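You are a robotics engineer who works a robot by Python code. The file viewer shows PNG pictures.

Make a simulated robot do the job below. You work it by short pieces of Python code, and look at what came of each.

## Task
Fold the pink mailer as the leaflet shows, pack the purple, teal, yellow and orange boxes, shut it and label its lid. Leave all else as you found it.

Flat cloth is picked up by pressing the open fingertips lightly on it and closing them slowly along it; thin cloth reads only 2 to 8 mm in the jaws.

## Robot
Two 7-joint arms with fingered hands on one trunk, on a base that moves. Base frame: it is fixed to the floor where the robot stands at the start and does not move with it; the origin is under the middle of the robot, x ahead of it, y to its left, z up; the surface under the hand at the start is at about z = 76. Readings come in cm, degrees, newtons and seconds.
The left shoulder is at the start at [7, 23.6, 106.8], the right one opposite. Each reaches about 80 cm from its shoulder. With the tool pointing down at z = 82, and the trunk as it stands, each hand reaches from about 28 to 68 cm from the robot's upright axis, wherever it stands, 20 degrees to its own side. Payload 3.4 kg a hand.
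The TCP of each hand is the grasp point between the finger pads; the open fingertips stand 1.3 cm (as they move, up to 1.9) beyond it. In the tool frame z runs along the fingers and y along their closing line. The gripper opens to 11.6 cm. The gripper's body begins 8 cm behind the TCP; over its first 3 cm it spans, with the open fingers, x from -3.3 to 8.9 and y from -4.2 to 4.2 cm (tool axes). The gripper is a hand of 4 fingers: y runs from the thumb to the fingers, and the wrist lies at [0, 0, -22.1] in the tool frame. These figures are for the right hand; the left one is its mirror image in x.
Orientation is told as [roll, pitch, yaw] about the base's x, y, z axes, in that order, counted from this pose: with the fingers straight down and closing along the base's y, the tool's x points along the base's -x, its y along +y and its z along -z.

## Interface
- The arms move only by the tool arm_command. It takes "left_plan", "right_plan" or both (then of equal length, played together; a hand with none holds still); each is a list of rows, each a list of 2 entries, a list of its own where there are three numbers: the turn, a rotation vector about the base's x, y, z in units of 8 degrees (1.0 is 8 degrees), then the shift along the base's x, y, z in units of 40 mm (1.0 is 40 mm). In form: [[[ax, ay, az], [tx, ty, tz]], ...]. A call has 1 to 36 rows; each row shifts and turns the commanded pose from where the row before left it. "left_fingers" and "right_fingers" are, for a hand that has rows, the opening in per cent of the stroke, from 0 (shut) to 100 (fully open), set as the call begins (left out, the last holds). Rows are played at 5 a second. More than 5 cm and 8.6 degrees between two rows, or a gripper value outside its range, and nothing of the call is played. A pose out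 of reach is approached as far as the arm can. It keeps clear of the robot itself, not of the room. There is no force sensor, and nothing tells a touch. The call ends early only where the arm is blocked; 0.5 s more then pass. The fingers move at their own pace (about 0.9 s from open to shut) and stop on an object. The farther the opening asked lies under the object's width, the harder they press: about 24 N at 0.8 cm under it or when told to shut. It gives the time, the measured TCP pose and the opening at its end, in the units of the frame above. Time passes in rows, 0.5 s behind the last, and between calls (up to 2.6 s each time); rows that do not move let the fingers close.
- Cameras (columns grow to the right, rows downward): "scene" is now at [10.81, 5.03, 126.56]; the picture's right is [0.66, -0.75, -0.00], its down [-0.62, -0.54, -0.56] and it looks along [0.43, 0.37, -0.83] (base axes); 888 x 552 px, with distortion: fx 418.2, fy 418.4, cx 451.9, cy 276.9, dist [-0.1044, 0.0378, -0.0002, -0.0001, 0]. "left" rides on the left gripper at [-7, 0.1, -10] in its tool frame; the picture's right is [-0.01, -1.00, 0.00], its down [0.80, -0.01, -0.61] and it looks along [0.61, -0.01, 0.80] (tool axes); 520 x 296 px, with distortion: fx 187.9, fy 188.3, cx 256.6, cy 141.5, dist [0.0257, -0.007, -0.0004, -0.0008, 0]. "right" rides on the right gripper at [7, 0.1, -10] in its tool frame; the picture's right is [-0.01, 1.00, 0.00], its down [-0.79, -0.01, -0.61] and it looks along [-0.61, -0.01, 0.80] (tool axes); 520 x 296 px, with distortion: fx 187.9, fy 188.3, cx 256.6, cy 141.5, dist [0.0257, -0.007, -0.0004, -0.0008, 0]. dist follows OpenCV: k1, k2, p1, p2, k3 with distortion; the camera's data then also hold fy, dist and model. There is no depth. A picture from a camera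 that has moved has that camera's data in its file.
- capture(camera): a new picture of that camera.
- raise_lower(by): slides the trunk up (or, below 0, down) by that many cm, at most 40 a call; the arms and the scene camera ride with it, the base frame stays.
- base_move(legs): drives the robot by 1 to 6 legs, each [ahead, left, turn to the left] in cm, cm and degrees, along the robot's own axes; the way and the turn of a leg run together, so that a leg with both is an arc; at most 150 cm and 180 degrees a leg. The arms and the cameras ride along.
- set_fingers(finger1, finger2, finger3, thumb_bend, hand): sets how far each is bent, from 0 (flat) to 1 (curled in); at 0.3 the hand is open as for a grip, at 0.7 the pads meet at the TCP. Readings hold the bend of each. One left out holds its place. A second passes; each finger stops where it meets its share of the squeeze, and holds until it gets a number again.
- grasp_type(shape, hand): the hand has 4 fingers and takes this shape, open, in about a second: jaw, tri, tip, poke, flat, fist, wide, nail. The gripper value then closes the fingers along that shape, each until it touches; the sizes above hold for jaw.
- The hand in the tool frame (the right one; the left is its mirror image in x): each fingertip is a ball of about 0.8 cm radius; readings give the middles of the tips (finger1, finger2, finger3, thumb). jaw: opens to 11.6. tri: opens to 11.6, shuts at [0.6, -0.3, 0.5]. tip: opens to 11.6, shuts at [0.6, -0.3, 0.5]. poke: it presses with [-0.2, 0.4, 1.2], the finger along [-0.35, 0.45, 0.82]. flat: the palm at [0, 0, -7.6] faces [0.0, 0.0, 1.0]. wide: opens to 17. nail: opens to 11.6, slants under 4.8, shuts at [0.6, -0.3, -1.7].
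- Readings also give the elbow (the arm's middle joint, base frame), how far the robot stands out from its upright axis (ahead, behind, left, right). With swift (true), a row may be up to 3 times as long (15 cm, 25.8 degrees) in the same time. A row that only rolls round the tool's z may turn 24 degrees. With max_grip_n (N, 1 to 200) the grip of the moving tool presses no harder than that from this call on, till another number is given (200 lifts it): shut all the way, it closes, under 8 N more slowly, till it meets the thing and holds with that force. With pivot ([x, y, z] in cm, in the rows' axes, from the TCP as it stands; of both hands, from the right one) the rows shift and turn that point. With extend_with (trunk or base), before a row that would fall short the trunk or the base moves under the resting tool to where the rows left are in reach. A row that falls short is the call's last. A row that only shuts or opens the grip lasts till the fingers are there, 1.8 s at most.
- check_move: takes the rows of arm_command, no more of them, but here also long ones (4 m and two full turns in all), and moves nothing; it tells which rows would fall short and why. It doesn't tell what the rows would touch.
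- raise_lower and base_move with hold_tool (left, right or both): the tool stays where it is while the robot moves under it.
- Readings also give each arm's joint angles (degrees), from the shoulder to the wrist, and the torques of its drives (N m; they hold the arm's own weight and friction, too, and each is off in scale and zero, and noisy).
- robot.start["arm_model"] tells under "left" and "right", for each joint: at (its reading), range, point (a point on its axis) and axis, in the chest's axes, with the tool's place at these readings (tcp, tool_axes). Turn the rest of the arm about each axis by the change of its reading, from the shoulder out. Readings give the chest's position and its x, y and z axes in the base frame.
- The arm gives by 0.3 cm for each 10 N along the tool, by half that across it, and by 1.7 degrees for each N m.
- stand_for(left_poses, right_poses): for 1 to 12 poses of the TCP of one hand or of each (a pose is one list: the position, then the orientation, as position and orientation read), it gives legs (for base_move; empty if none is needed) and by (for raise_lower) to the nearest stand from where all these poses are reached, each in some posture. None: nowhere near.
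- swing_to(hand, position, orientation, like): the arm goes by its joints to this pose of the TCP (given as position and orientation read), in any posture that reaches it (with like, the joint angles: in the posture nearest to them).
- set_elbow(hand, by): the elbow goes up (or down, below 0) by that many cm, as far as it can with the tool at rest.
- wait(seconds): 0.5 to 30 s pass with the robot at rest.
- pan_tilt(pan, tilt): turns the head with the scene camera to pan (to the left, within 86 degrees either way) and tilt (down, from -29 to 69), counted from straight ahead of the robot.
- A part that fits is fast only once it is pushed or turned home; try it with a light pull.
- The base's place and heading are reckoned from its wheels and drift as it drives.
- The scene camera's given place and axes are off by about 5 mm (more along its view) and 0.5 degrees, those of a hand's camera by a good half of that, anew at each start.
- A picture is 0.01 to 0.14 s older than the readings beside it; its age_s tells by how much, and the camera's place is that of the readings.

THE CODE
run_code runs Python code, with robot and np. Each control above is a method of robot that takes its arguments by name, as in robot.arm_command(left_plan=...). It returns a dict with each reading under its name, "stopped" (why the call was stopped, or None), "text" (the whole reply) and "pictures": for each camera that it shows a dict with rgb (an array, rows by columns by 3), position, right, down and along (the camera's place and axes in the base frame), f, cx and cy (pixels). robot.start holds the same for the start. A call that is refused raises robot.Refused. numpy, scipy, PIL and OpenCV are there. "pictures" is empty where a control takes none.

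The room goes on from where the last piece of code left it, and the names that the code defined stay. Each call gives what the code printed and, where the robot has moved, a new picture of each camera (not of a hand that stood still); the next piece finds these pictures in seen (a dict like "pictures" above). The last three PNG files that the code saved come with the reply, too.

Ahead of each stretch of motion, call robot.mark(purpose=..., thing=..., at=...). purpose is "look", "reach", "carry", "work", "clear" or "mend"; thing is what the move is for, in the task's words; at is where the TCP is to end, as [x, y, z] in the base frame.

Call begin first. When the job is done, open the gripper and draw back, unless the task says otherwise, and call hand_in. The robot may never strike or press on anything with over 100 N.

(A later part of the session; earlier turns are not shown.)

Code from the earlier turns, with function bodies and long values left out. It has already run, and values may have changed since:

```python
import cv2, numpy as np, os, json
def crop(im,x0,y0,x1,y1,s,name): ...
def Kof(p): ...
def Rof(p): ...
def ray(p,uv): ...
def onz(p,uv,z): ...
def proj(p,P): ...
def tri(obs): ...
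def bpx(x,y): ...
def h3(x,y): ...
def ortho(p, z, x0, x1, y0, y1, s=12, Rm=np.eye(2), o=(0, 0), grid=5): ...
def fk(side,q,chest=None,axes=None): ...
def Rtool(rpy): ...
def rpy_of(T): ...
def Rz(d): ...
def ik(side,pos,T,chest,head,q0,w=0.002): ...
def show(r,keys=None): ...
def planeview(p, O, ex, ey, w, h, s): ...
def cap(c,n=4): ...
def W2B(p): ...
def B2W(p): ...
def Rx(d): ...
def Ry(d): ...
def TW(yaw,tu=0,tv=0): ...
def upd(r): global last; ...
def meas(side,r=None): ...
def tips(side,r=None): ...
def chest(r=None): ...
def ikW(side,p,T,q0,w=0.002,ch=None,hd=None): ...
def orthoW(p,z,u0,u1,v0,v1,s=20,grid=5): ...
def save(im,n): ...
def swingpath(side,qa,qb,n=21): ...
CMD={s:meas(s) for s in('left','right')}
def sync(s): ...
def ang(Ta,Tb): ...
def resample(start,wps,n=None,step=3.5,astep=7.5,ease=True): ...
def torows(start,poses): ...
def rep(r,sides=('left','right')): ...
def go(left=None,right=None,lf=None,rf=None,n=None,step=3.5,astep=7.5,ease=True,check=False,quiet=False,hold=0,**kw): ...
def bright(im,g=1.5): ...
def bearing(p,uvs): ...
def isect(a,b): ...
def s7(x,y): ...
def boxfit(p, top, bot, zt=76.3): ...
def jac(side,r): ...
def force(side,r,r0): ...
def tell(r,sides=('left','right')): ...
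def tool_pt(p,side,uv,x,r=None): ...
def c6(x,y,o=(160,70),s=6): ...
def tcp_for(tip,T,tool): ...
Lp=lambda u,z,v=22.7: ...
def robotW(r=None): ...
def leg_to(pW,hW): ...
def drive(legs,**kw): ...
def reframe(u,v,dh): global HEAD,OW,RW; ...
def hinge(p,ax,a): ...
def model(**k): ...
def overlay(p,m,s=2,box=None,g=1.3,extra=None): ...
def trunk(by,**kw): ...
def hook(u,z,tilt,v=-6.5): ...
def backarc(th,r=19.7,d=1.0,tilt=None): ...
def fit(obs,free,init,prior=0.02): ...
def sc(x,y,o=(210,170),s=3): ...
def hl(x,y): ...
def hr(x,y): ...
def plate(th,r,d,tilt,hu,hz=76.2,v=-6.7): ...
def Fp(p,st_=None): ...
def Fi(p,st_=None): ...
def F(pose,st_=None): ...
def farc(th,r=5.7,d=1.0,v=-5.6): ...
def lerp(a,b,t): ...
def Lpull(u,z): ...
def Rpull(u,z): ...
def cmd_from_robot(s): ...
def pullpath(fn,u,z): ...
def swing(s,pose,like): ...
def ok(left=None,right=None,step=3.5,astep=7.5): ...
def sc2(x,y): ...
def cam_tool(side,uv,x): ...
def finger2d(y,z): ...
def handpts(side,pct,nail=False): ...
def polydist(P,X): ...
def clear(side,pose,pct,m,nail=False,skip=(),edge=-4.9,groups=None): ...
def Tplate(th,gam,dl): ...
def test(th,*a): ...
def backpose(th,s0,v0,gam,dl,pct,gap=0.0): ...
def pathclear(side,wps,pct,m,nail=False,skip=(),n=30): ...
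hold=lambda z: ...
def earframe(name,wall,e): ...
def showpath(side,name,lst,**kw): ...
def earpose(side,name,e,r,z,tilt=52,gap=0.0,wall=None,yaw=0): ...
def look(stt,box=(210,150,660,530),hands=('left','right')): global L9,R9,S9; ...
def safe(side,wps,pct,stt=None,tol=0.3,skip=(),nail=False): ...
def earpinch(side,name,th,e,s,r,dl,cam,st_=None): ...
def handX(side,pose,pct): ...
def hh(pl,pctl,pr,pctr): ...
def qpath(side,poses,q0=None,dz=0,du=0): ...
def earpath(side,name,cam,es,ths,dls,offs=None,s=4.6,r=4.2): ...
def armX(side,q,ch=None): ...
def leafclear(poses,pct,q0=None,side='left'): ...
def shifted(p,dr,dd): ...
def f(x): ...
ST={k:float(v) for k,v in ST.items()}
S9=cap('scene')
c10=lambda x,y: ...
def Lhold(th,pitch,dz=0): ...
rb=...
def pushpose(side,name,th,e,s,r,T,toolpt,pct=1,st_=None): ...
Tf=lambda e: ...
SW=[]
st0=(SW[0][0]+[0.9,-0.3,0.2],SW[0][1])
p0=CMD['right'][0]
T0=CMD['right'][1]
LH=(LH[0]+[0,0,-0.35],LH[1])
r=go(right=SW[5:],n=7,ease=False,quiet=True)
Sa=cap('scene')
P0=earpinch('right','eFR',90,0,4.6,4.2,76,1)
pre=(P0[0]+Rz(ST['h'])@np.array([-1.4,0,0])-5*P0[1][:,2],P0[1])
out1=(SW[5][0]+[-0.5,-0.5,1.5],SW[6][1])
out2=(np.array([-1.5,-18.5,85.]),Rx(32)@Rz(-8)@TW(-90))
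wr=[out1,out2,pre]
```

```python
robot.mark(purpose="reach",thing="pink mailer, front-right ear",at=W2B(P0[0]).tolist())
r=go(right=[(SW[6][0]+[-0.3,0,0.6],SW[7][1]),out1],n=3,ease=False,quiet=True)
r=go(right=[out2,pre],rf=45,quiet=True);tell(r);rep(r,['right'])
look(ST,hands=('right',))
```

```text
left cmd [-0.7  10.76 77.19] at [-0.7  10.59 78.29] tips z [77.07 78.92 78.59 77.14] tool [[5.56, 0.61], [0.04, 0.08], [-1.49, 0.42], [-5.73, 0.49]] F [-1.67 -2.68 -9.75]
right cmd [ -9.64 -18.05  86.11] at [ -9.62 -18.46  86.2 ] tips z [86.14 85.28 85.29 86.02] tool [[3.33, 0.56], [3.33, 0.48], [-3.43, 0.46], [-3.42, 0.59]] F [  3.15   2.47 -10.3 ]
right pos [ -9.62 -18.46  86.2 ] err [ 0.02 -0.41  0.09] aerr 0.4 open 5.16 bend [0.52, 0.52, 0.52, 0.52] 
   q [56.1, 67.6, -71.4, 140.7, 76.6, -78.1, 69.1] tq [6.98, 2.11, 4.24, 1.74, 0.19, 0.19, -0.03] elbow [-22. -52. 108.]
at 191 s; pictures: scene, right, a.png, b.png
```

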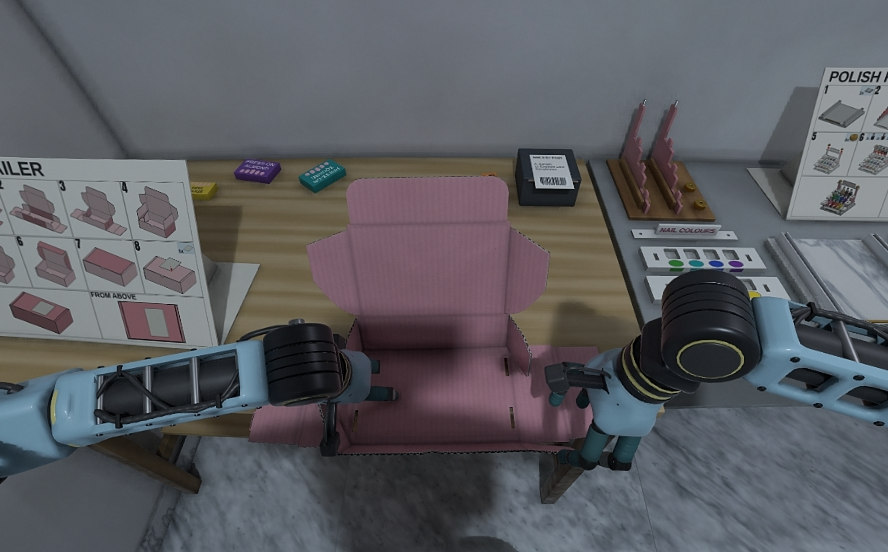

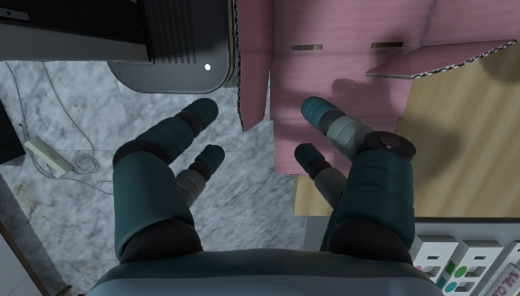

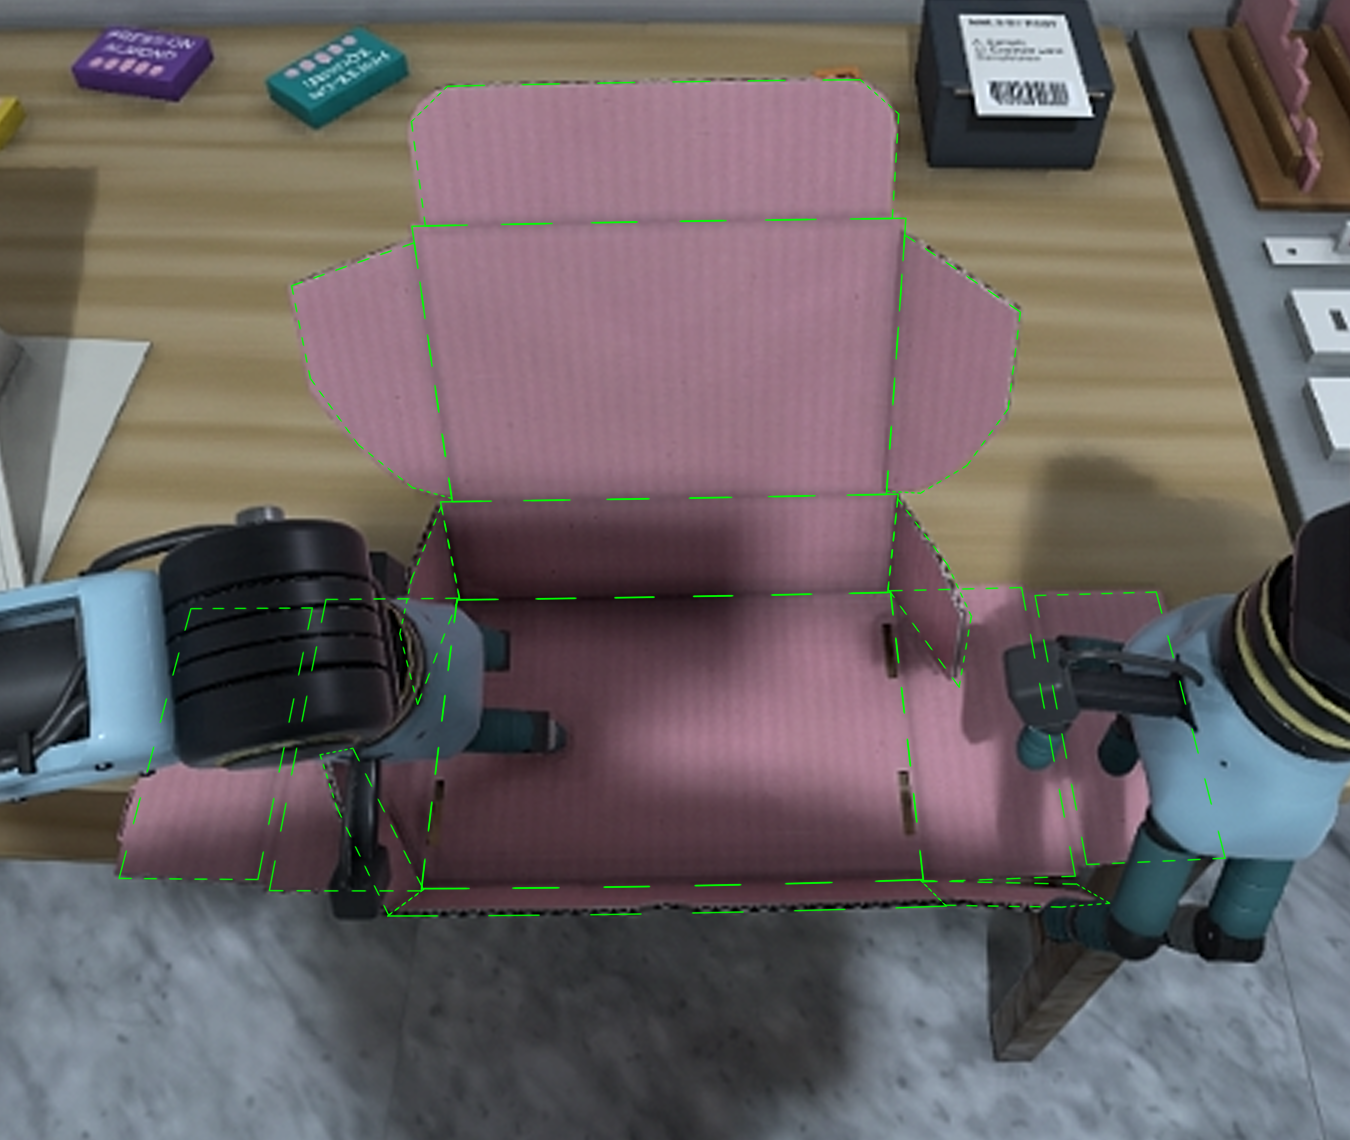

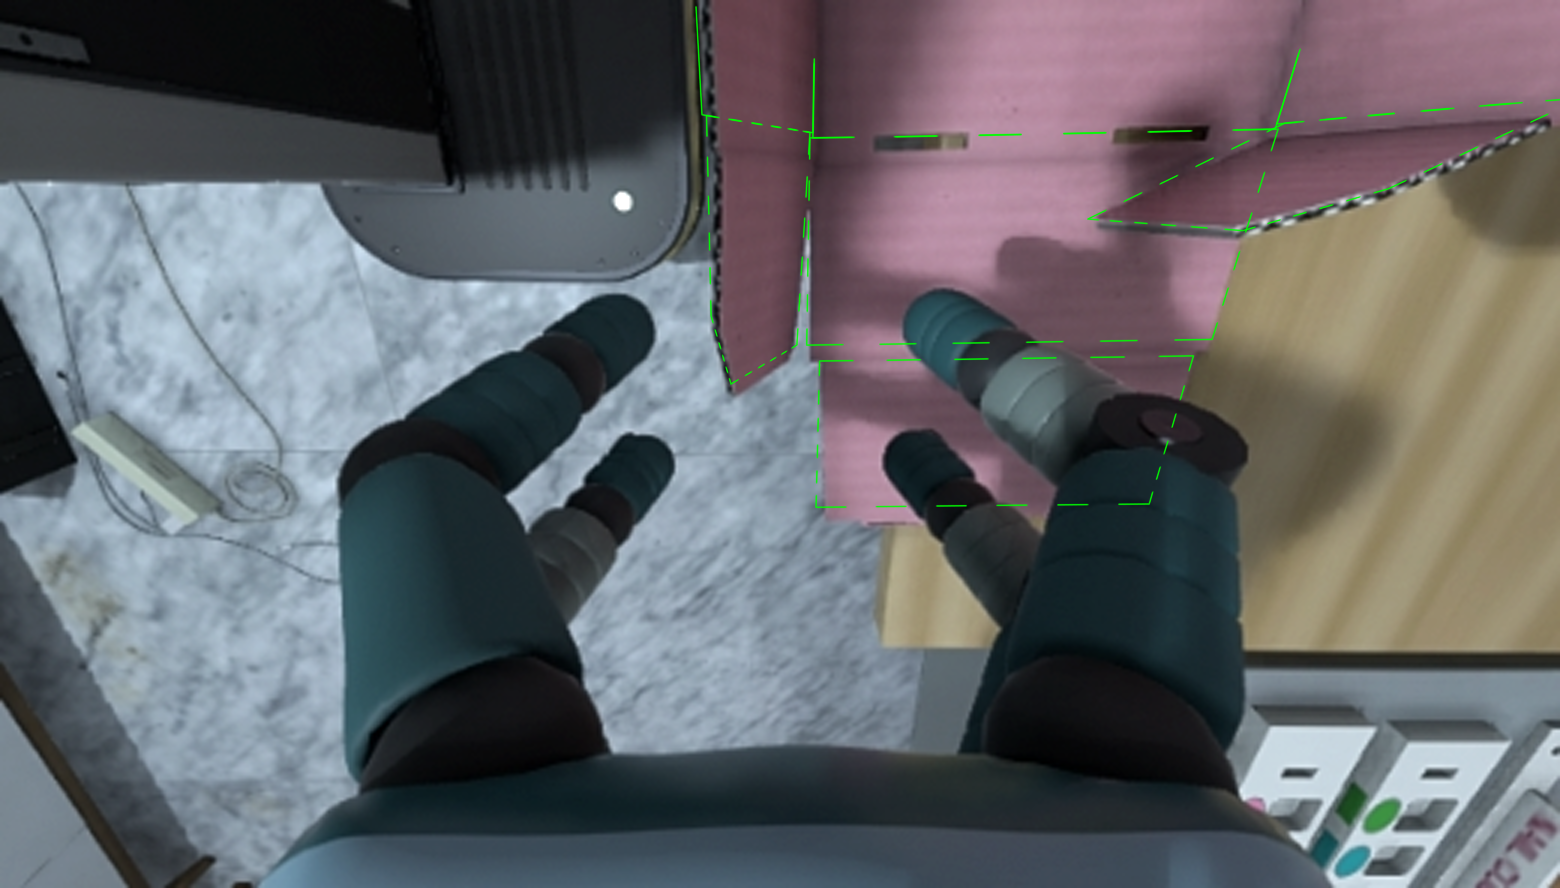

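```python
ST.update(eBR=69)
mid=(P0[0]+Rz(ST['h'])@np.array([-1.5,0.2,0]),P0[1])
Pc=(P0[0]+Rz(ST['h'])@np.array([-0.6,0.1,0]),P0[1])
if safe('right',[mid],45):
    r=go(right=[mid],n=3,quiet=True)
    r=go(right=[Pc],rf=0,n=4,hold=3,quiet=True,max_grip_n=12);tell(r)
R9=cap('right');save(overlay(R9,model(**{**ST,'front':78}),2),'b.png')
```

```text
right clearance {'tip-': (0.9, 'eFR'), 'mid-': (1.1, 'eFR')}
left cmd [-0.7  10.76 77.19] at [-0.69 10.6  78.29] tips z [77.07 78.92 78.59 77.1 ] tool [[5.56, 0.61], [0.04, 0.08], [-1.49, 0.42], [-5.58, 0.53]] F [ -1.55  -3.09 -10.5 ]
right cmd [ -8.89 -16.72  81.26] at [ -8.8  -16.93  81.25] tips z [81.25 80.38 80.3  81.18] tool [[0.73, 0.48], [0.52, 0.43], [-1.81, 0.48], [-2.5, 0.51]] F [ 3.65  2.7  -9.  ]
at 194 s; pictures: scene, right, b.png
```

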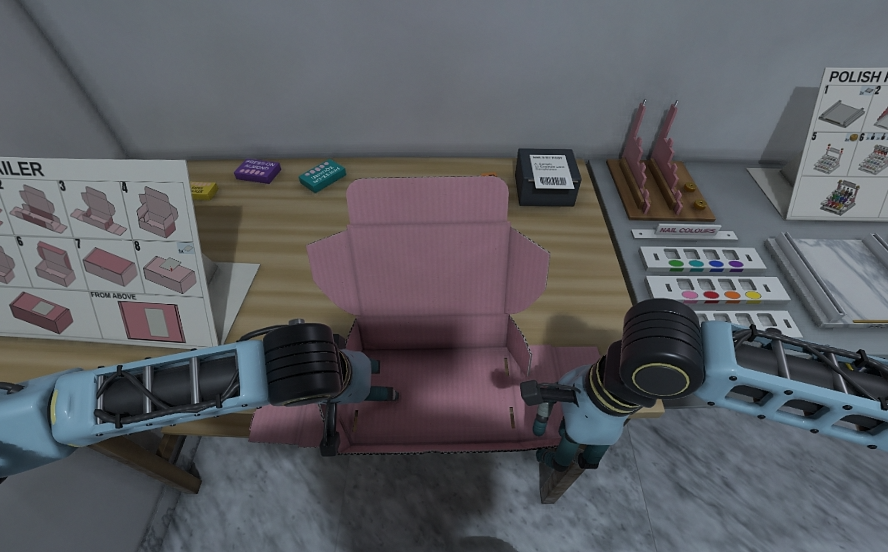

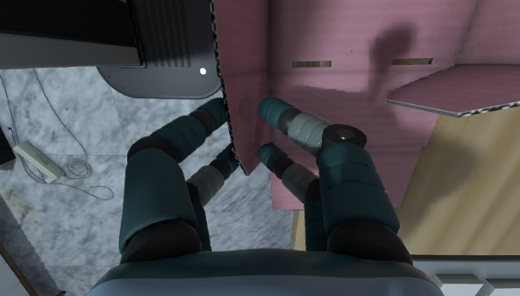

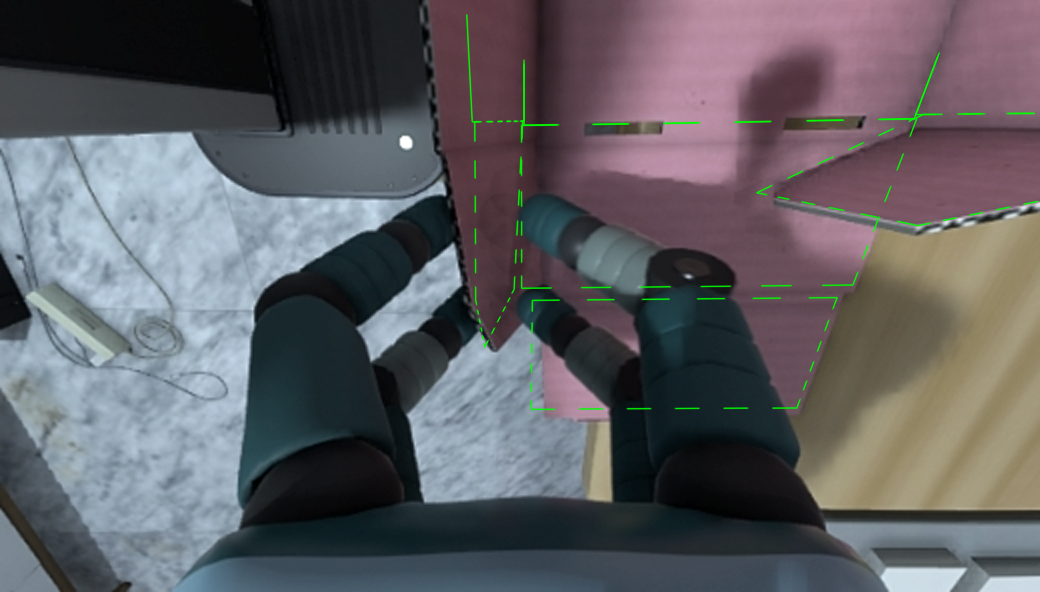

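```python
for th in(63,75,85,94): print(th,{k:v for k,v in clear('left',meas('left'),82,model(**{**ST,'front':th}),skip=('base','oL','eBL'),groups=('cam','body','prox-','mid-','prox+')).items() if v[0]<2})
es=np.linspace(0,132,18);PP=earpath('right','eFR',1,es,np.interp(es,[0,60,132],[86,84,72]),np.interp(es,[0,132],[76,78]),np.interp(es,[0,60,132],[0,0.6,0.7]))
worst={}
for e,p in zip(es,PP):
    for g,v in clear('right',p,2,model(**{**ST,'eFR':e,'front':float(np.interp(e,[0,60,132],[80,82,72]))}),skip=('eFR',)).items():
        if g not in worst or v[0]<worst[g][0]: worst[g]=v+(int(e),)
print({k:v for k,v in worst.items() if v[0]<1.2},min(hh(meas('left'),82,p,2) for p in PP))
robot.mark(purpose="work",thing="pink mailer, fold the front-right ear in",at=W2B(PP[-1][0]).tolist())
if ok(right=PP[1:],astep=8.2):
    r=go(right=PP[1:10],astep=8.2,ease=False,quiet=True);tell(r)
    look({**ST,'front':82,'eFR':70},hands=('left','right'))
```

```text
63 {'mid-': (-0.1, 'eFL'), 'prox-': (-0.5, 'eFL'), 'body': (0.7, 'eFL'), 'cam': (1.0, 'eFL')}
75 {'mid-': (-0.4, 'eFL'), 'prox-': (-1.1, 'eFL'), 'body': (1.0, 'eFL'), 'cam': (0.8, 'front')}
85 {'mid-': (-0.2, 'eFL'), 'prox-': (-0.6, 'eFL'), 'body': (1.4, 'eFL'), 'cam': (1.0, 'front')}
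94 {'mid-': (0.3, 'eFL'), 'prox-': (-0.0, 'eFL'), 'cam': (1.7, 'front')}
{'tip+': (-0.3, 'front', 132), 'mid+': (-0.8, 'front', 132), 'tip-': (1.0, 'front', 132)} 5.4
left cmd [-0.7  10.76 77.19] at [-0.41 10.6  78.25] tips z [77.26 78.99 78.6  77.15] tool [[5.73, 0.2], [-0.22, -0.03], [-1.49, 0.42], [-5.74, 0.48]] F [-5.44 -1.81 -9.55]
right cmd [ -4.87 -13.25  81.78] at [ -4.85 -13.36  82.08] tips z [82.26 81.65 81.48 81.96] tool [[-0.1, 0.01], [0.26, 0.25], [-1.17, 0.34], [-1.66, 0.24]] F [ 1.67  0.03 -9.41]
at 196 s; pictures: scene, right, a.png, b.png
```

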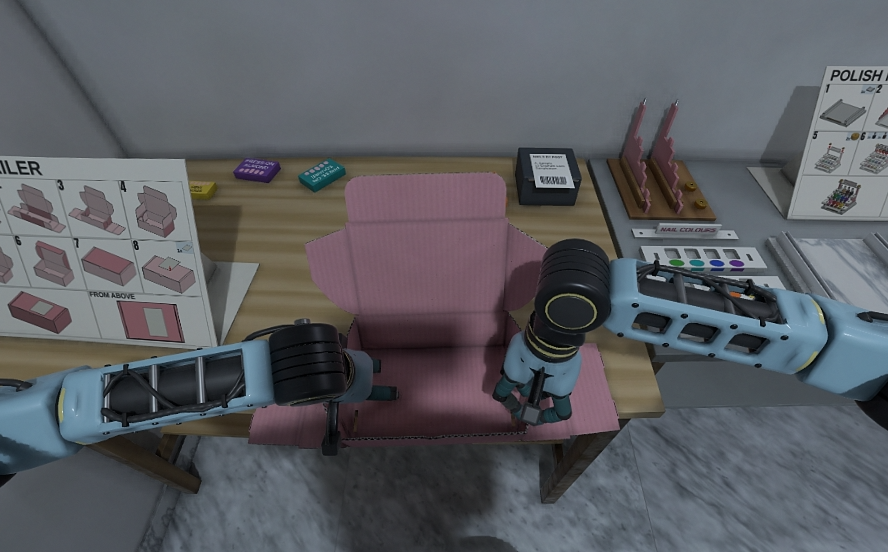

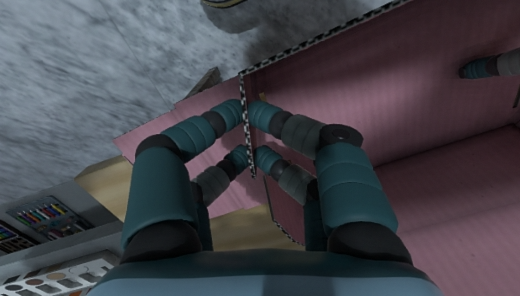

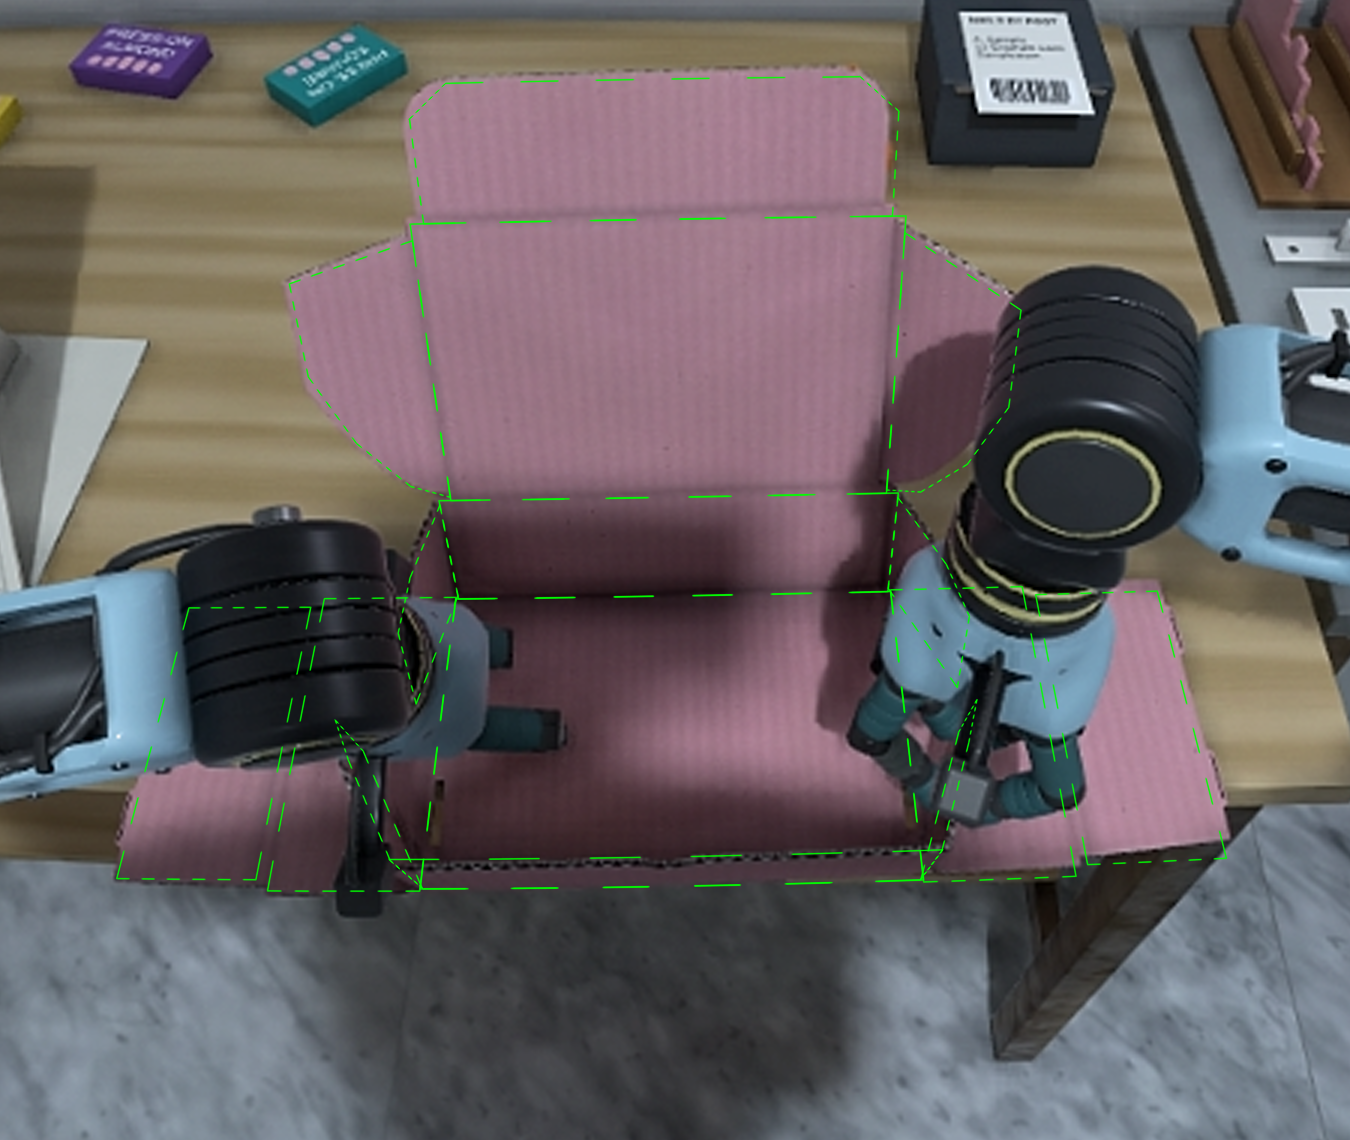

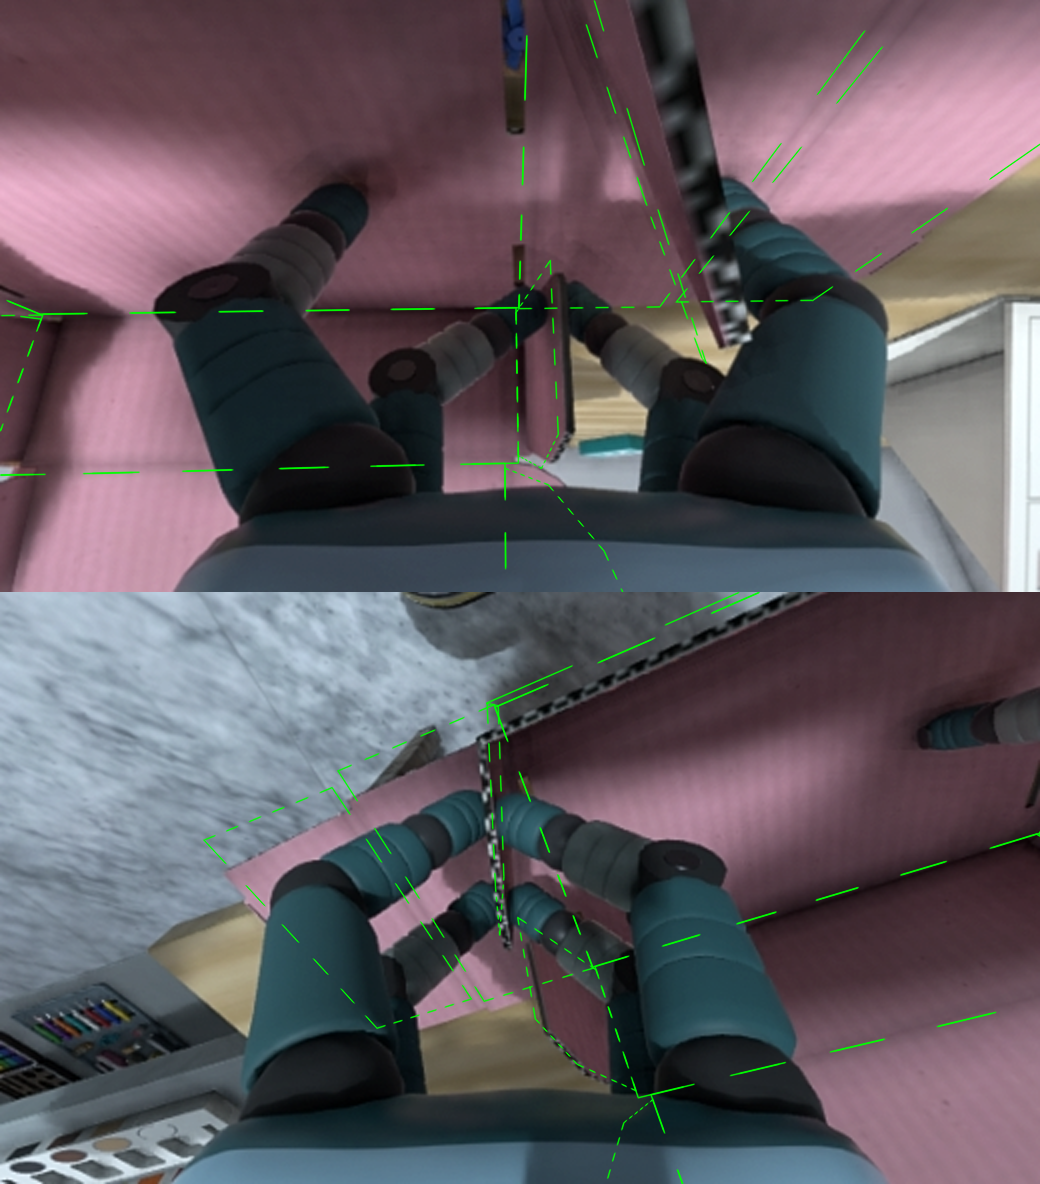

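```python
obs=[(S9,'iL',1,sc2(116,878)),(S9,'iR',1,sc2(1229,840)),(S9,'iR',2,sc2(1159,580)),(S9,'lid',1,sc2(409,220)),(S9,'lid',2,sc2(898,207)),(S9,'wL',4,sc2(287,281))]
ST=fit(obs,['x','y','h','back'],ST)
es2=np.linspace(70,128,8)[1:]
PP2=earpath('right','eFR',1,es2,np.interp(es2,[60,128],[84,72]),np.interp(es2,[0,128],[76,78]),[0.65]*7)
if ok(right=PP2,astep=8.5):
    r=go(right=PP2,astep=8.5,ease=False,quiet=True);tell(r)
    look({**ST,'front':72,'eFR':128},hands=('left','right'))
```

```text
{'x': -0.8, 'tip': 0.0, 'back': 76.6, 'y': -0.8, 'h': 3.0, 'lid': -6, 'front': 63, 'eFL': 61.5, 'eFR': -3.3, 'eBR': 69, 'wR': 38.8, 'eBL': 82} res [1.4 0.9 1.9 0.3 1.  0.3]
left cmd [-0.7  10.76 77.19] at [-0.49 10.6  78.22] tips z [77.27 78.96 78.58 77.12] tool [[5.51, 0.15], [-0.22, -0.03], [-1.49, 0.42], [-5.74, 0.48]] F [-6.73 -3.27 -8.88]
right cmd [-6.8  -9.46 81.93] at [-6.65 -9.75 82.02] tips z [82.04 81.84 82.01 81.96] tool [[-0.14, -0.06], [0.08, 0.23], [-1.36, 0.34], [-1.57, 0.31]] F [4.81 7.73 0.1 ]
at 198 s; pictures: scene, right, a.png, b.png
```

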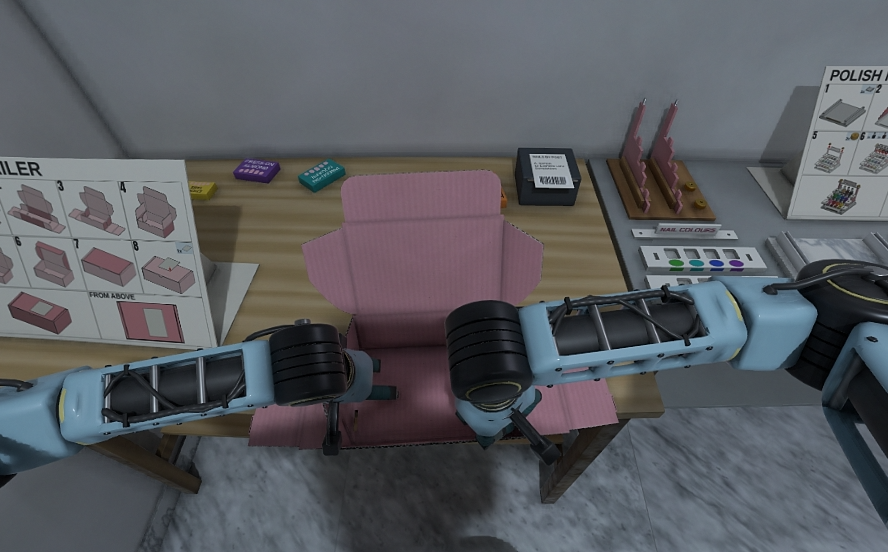

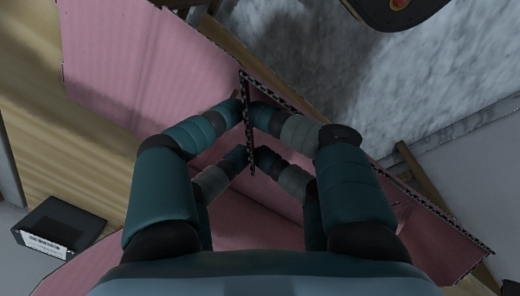

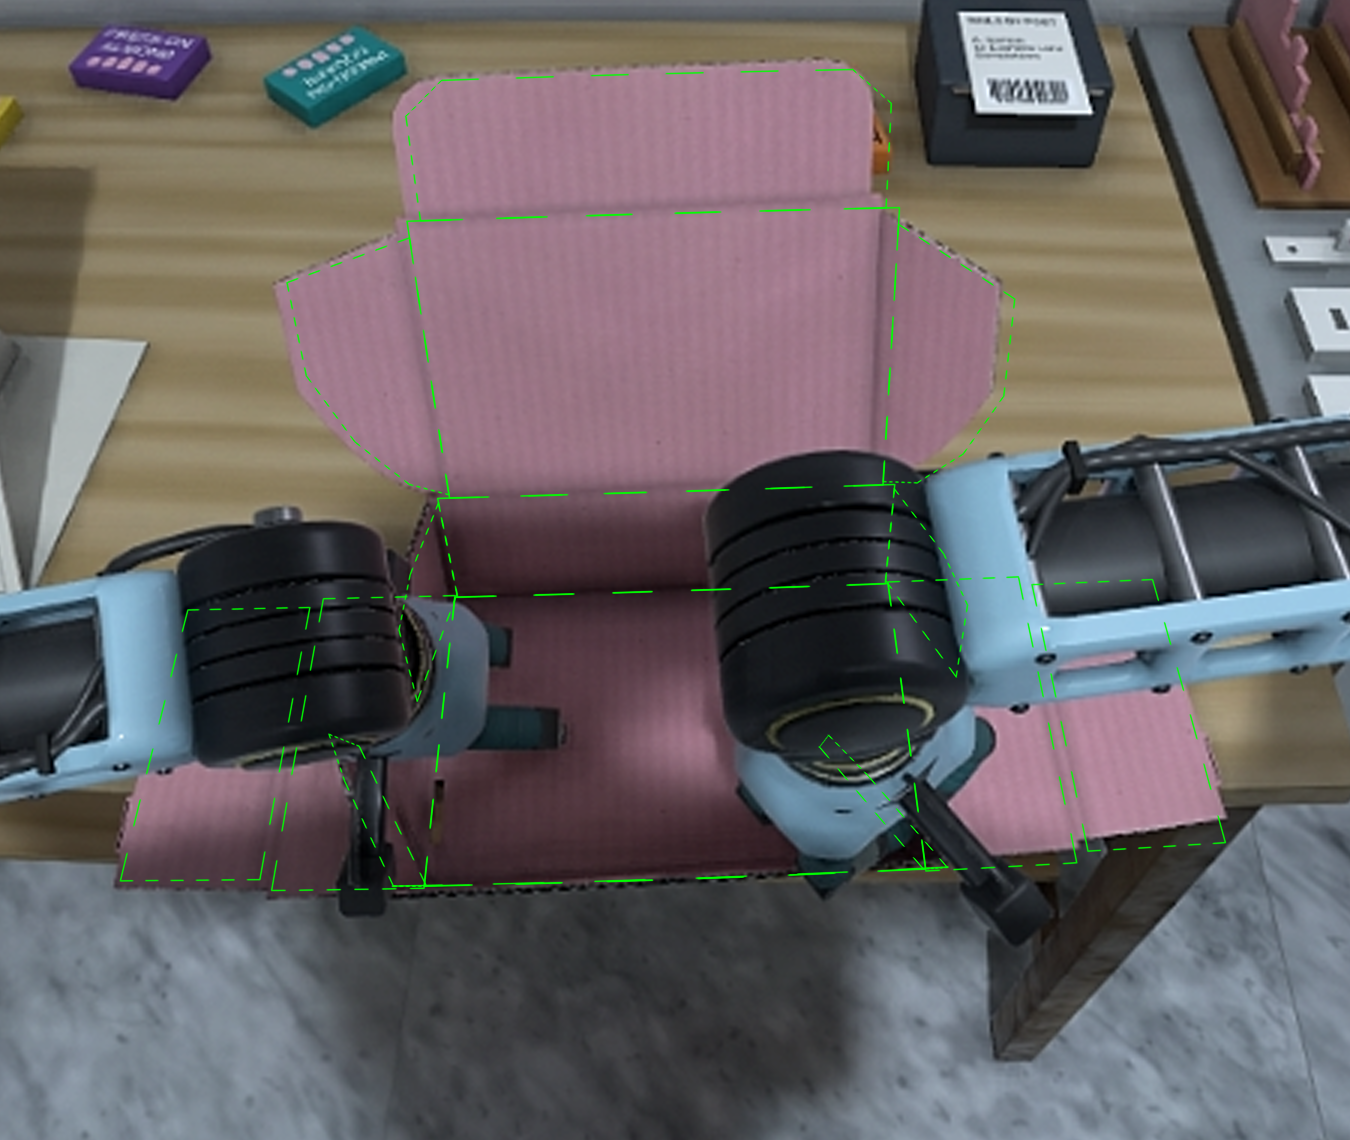

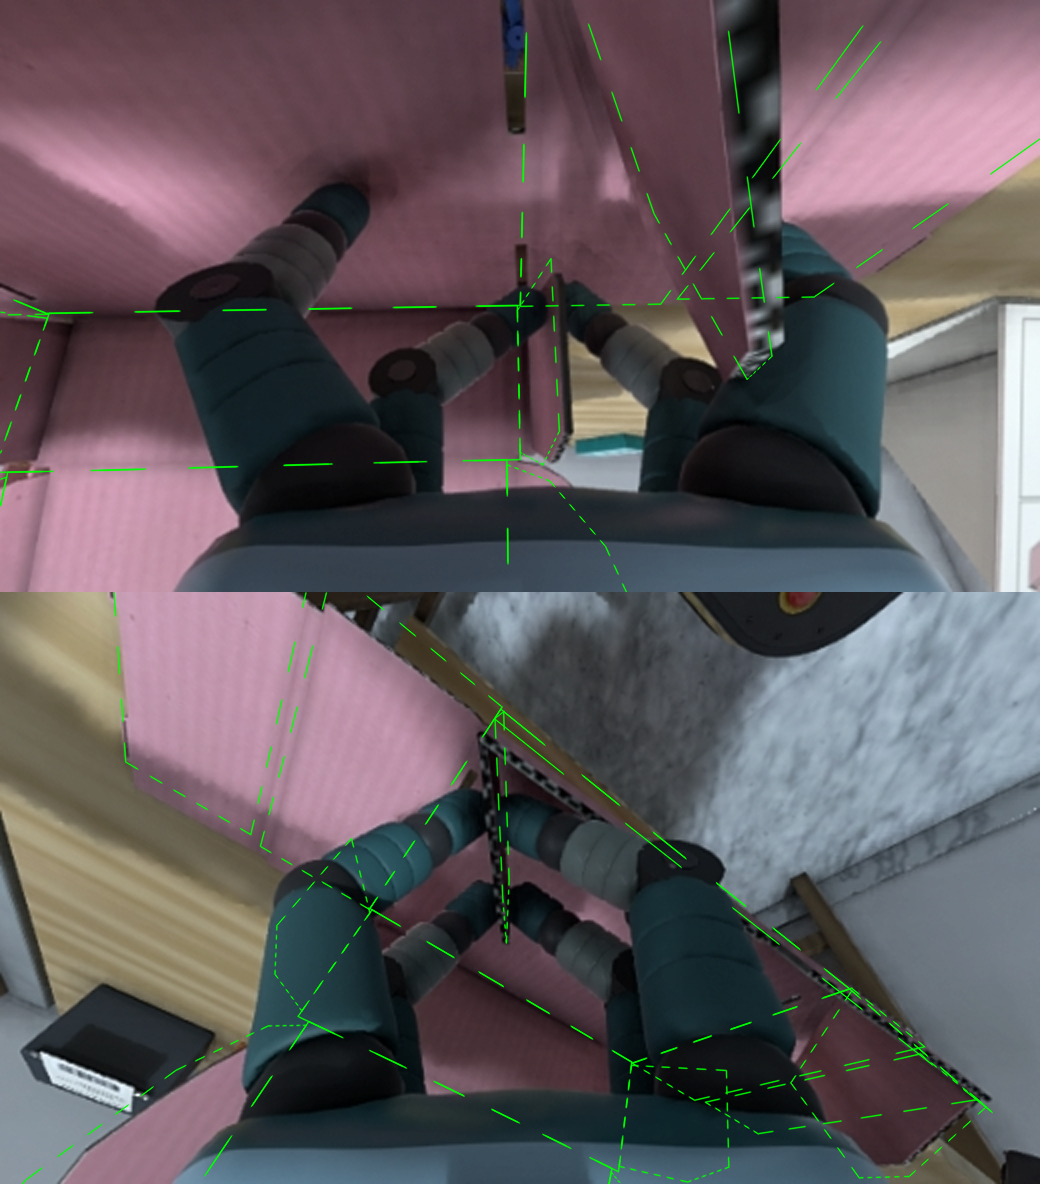

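```python
obs=[(S9,'iL',1,sc2(115,886)),(S9,'iR',1,sc2(1226,817)),(S9,'oL',1,sc2(268,896)),(S9,'lid',1,sc2(397,217)),(S9,'lid',2,sc2(881,194)),(S9,'wL',4,sc2(273,285))]
ST=fit(obs,['x','y','h','back'],ST)
piv=np.array([-2.3,11.0,0]);dh=-4.6
def about(pose,c,dh): R=Rz(dh);return (c+R@(pose[0]-c),R@pose[1])
tgt=about(CMD['right'],piv,dh);print(tgt[0]-CMD['right'][0])
robot.mark(purpose="mend",thing="pink mailer, square it to the table edge",at=W2B(tgt[0]).tolist())
if ok(right=[tgt]):
    r=go(right=[tgt],n=4,quiet=True);tell(r)
c_=about((np.array([ST['x'],ST['y'],0]),np.eye(3)),piv,dh)[0]
look({**ST,'x':c_[0],'y':c_[1],'h':ST['h']+dh,'front':72,'eFR':128},hands=('left','right'))
```

```text
{'x': -0.5, 'tip': 0.0, 'back': 75.8, 'y': -0.6, 'h': 4.7, 'lid': -6, 'front': 63, 'eFL': 61.5, 'eFR': -3.3, 'eBR': 69, 'wR': 38.8, 'eBL': 82} res [1.2 2.4 1.2 1.  0.4 0.9]
[-1.63  0.43 -0.  ]
left cmd [-0.7  10.76 77.19] at [-0.46 10.59 78.24] tips z [77.3  78.98 78.59 77.13] tool [[5.51, 0.15], [-0.22, -0.03], [-1.49, 0.42], [-5.74, 0.48]] F [-4.   -2.72 -9.01]
right cmd [-8.43 -9.04 81.93] at [-8.1  -9.25 82.  ] tips z [82.07 81.76 82.07 81.89] tool [[-0.41, -0.09], [0.22, 0.3], [-1.21, 0.27], [-1.92, 0.4]] F [-0.72  6.9  -2.97]
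at 200 s; pictures: scene, right, a.png, b.png
```

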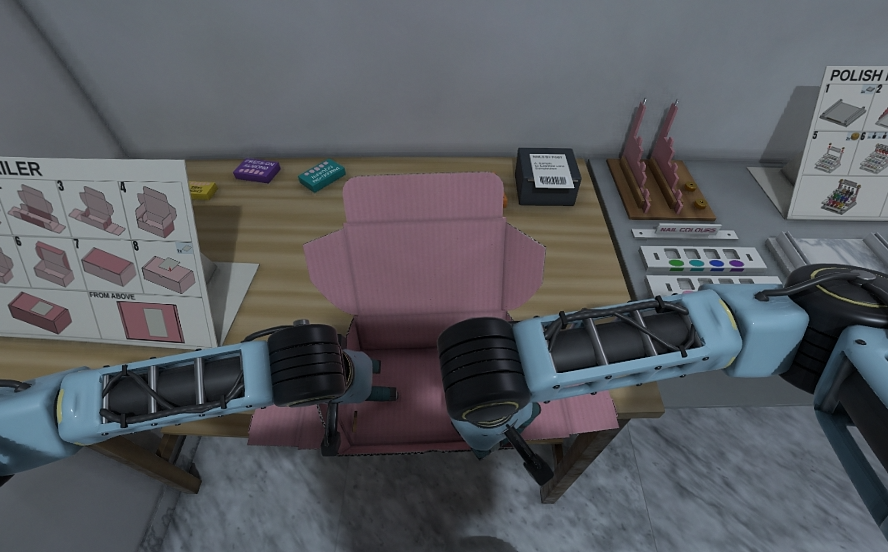

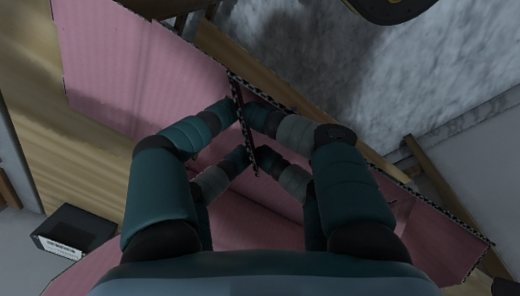

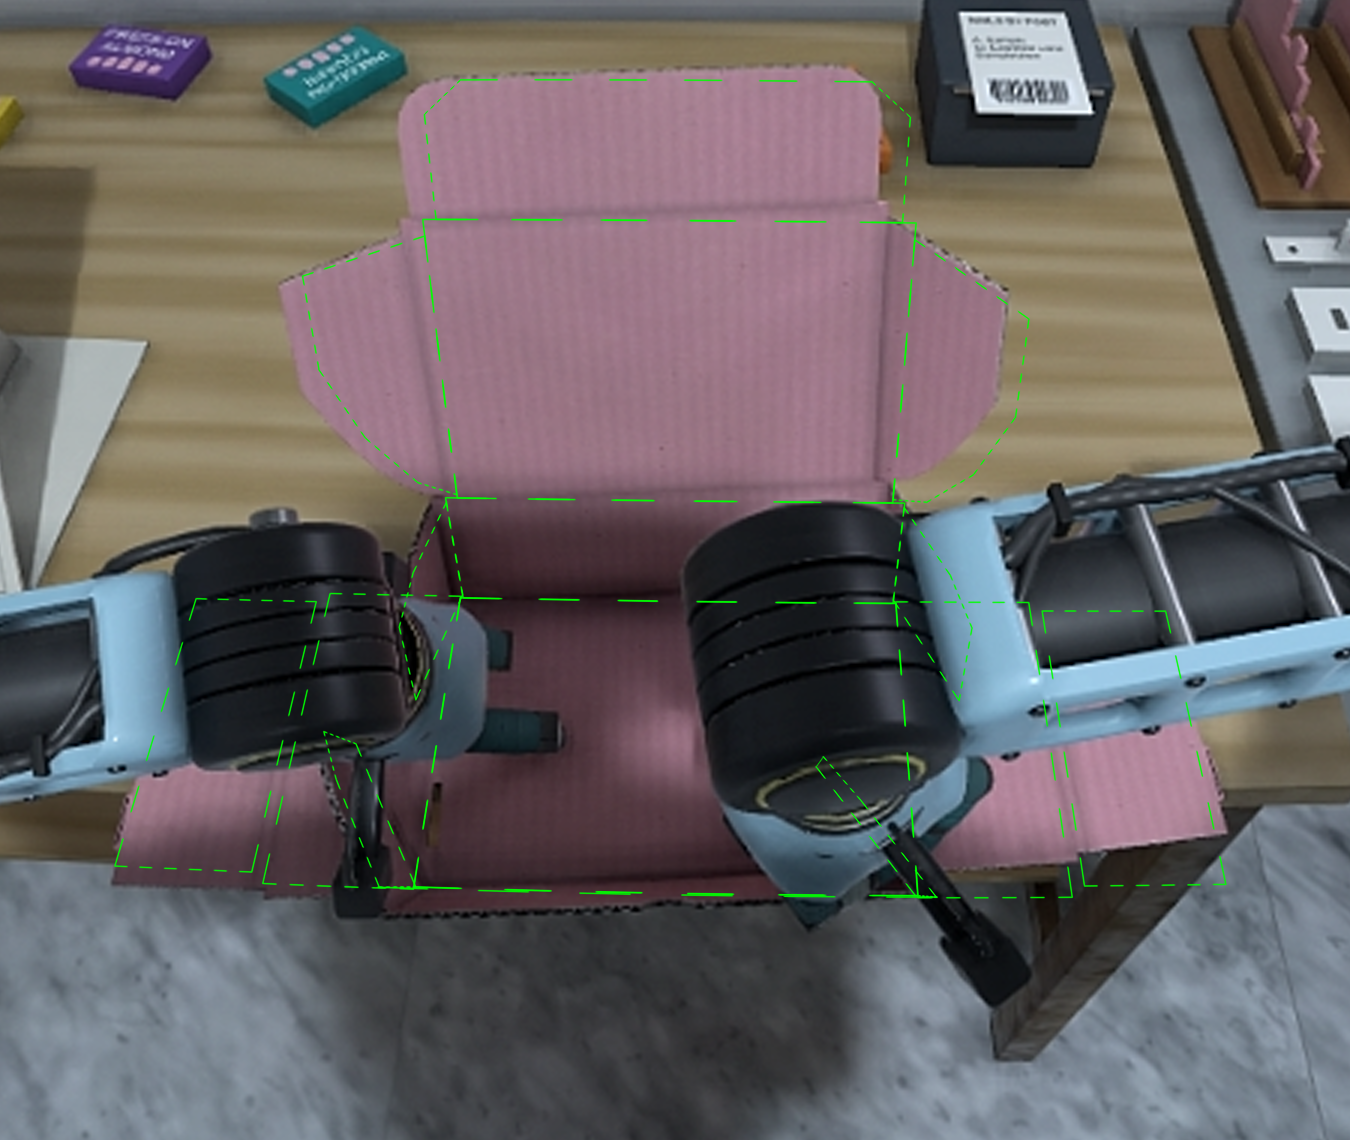

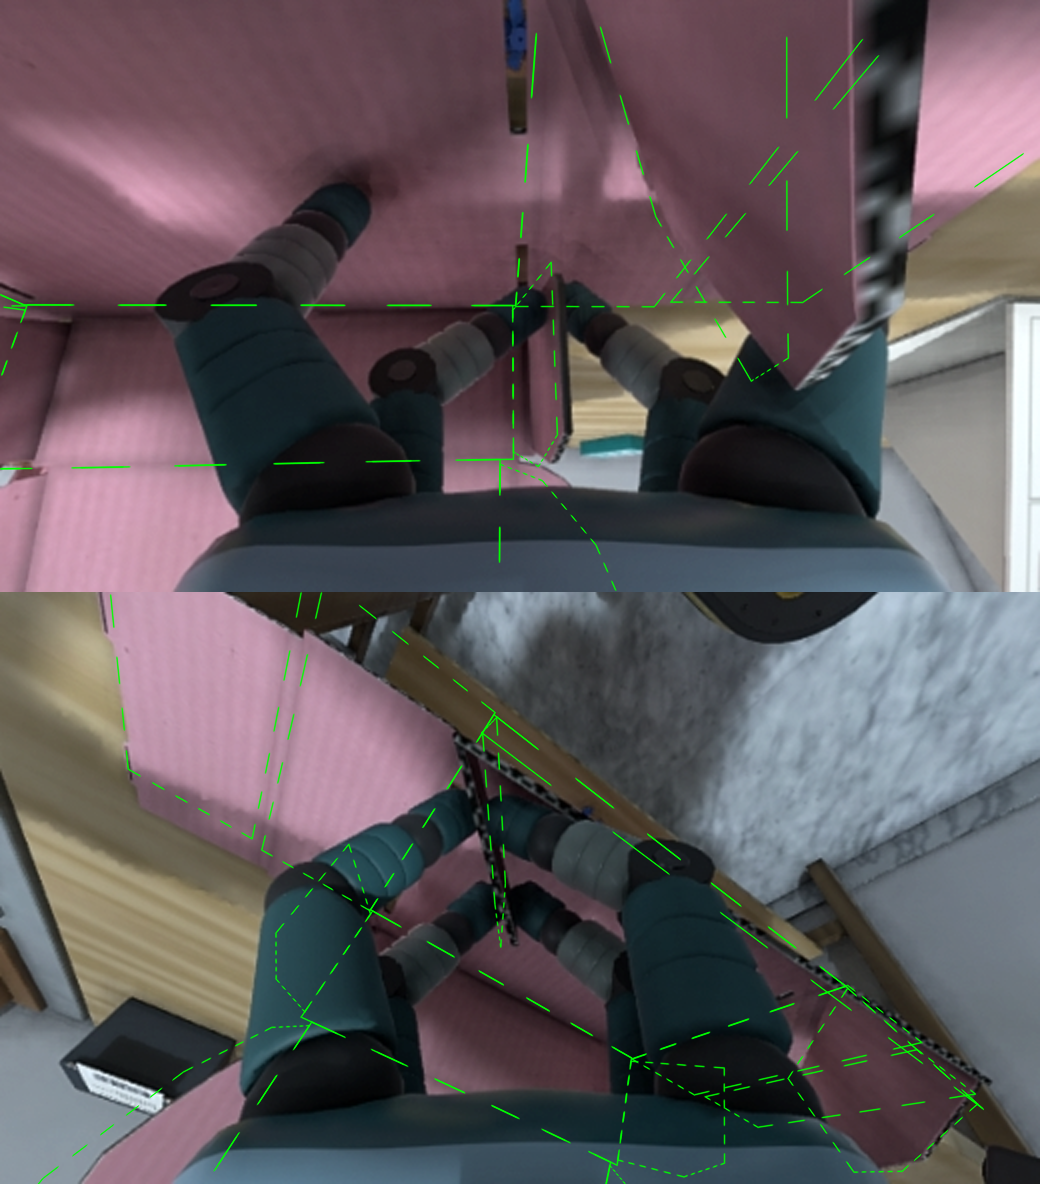

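```python
tgt=about(CMD['right'],piv,-3.3)
Le=(LH[0]+[0,0,0.85],LH[1])
if ok(right=[tgt],left=[Le]):
    r=go(left=[Le],n=1,quiet=True)
    r=go(right=[tgt],n=4,quiet=True);tell(r);print(force('left',r,rb))
look({**ST,'x':-1.15,'y':-0.6,'h':1,'front':63,'eFR':128},hands=('left','right'))
```

```text
left cmd [-0.7  10.76 78.04] at [-0.61 10.74 78.22] tips z [77.09 78.74 78.52 76.95] tool [[5.52, 0.49], [0.03, 0.18], [-1.49, 0.42], [-5.57, 0.6]] F [-5.49 -1.13 10.72]
right cmd [-9.57 -8.65 81.93] at [-9.26 -8.67 82.08] tips z [82.17 81.82 82.12 82.03] tool [[-0.41, -0.09], [0.22, 0.3], [-1.21, 0.27], [-1.89, 0.34]] F [ 1.05  3.21 -0.48]
[ 2.3  -0.06 -8.31]
at 202 s; pictures: scene, right, a.png, b.png
```

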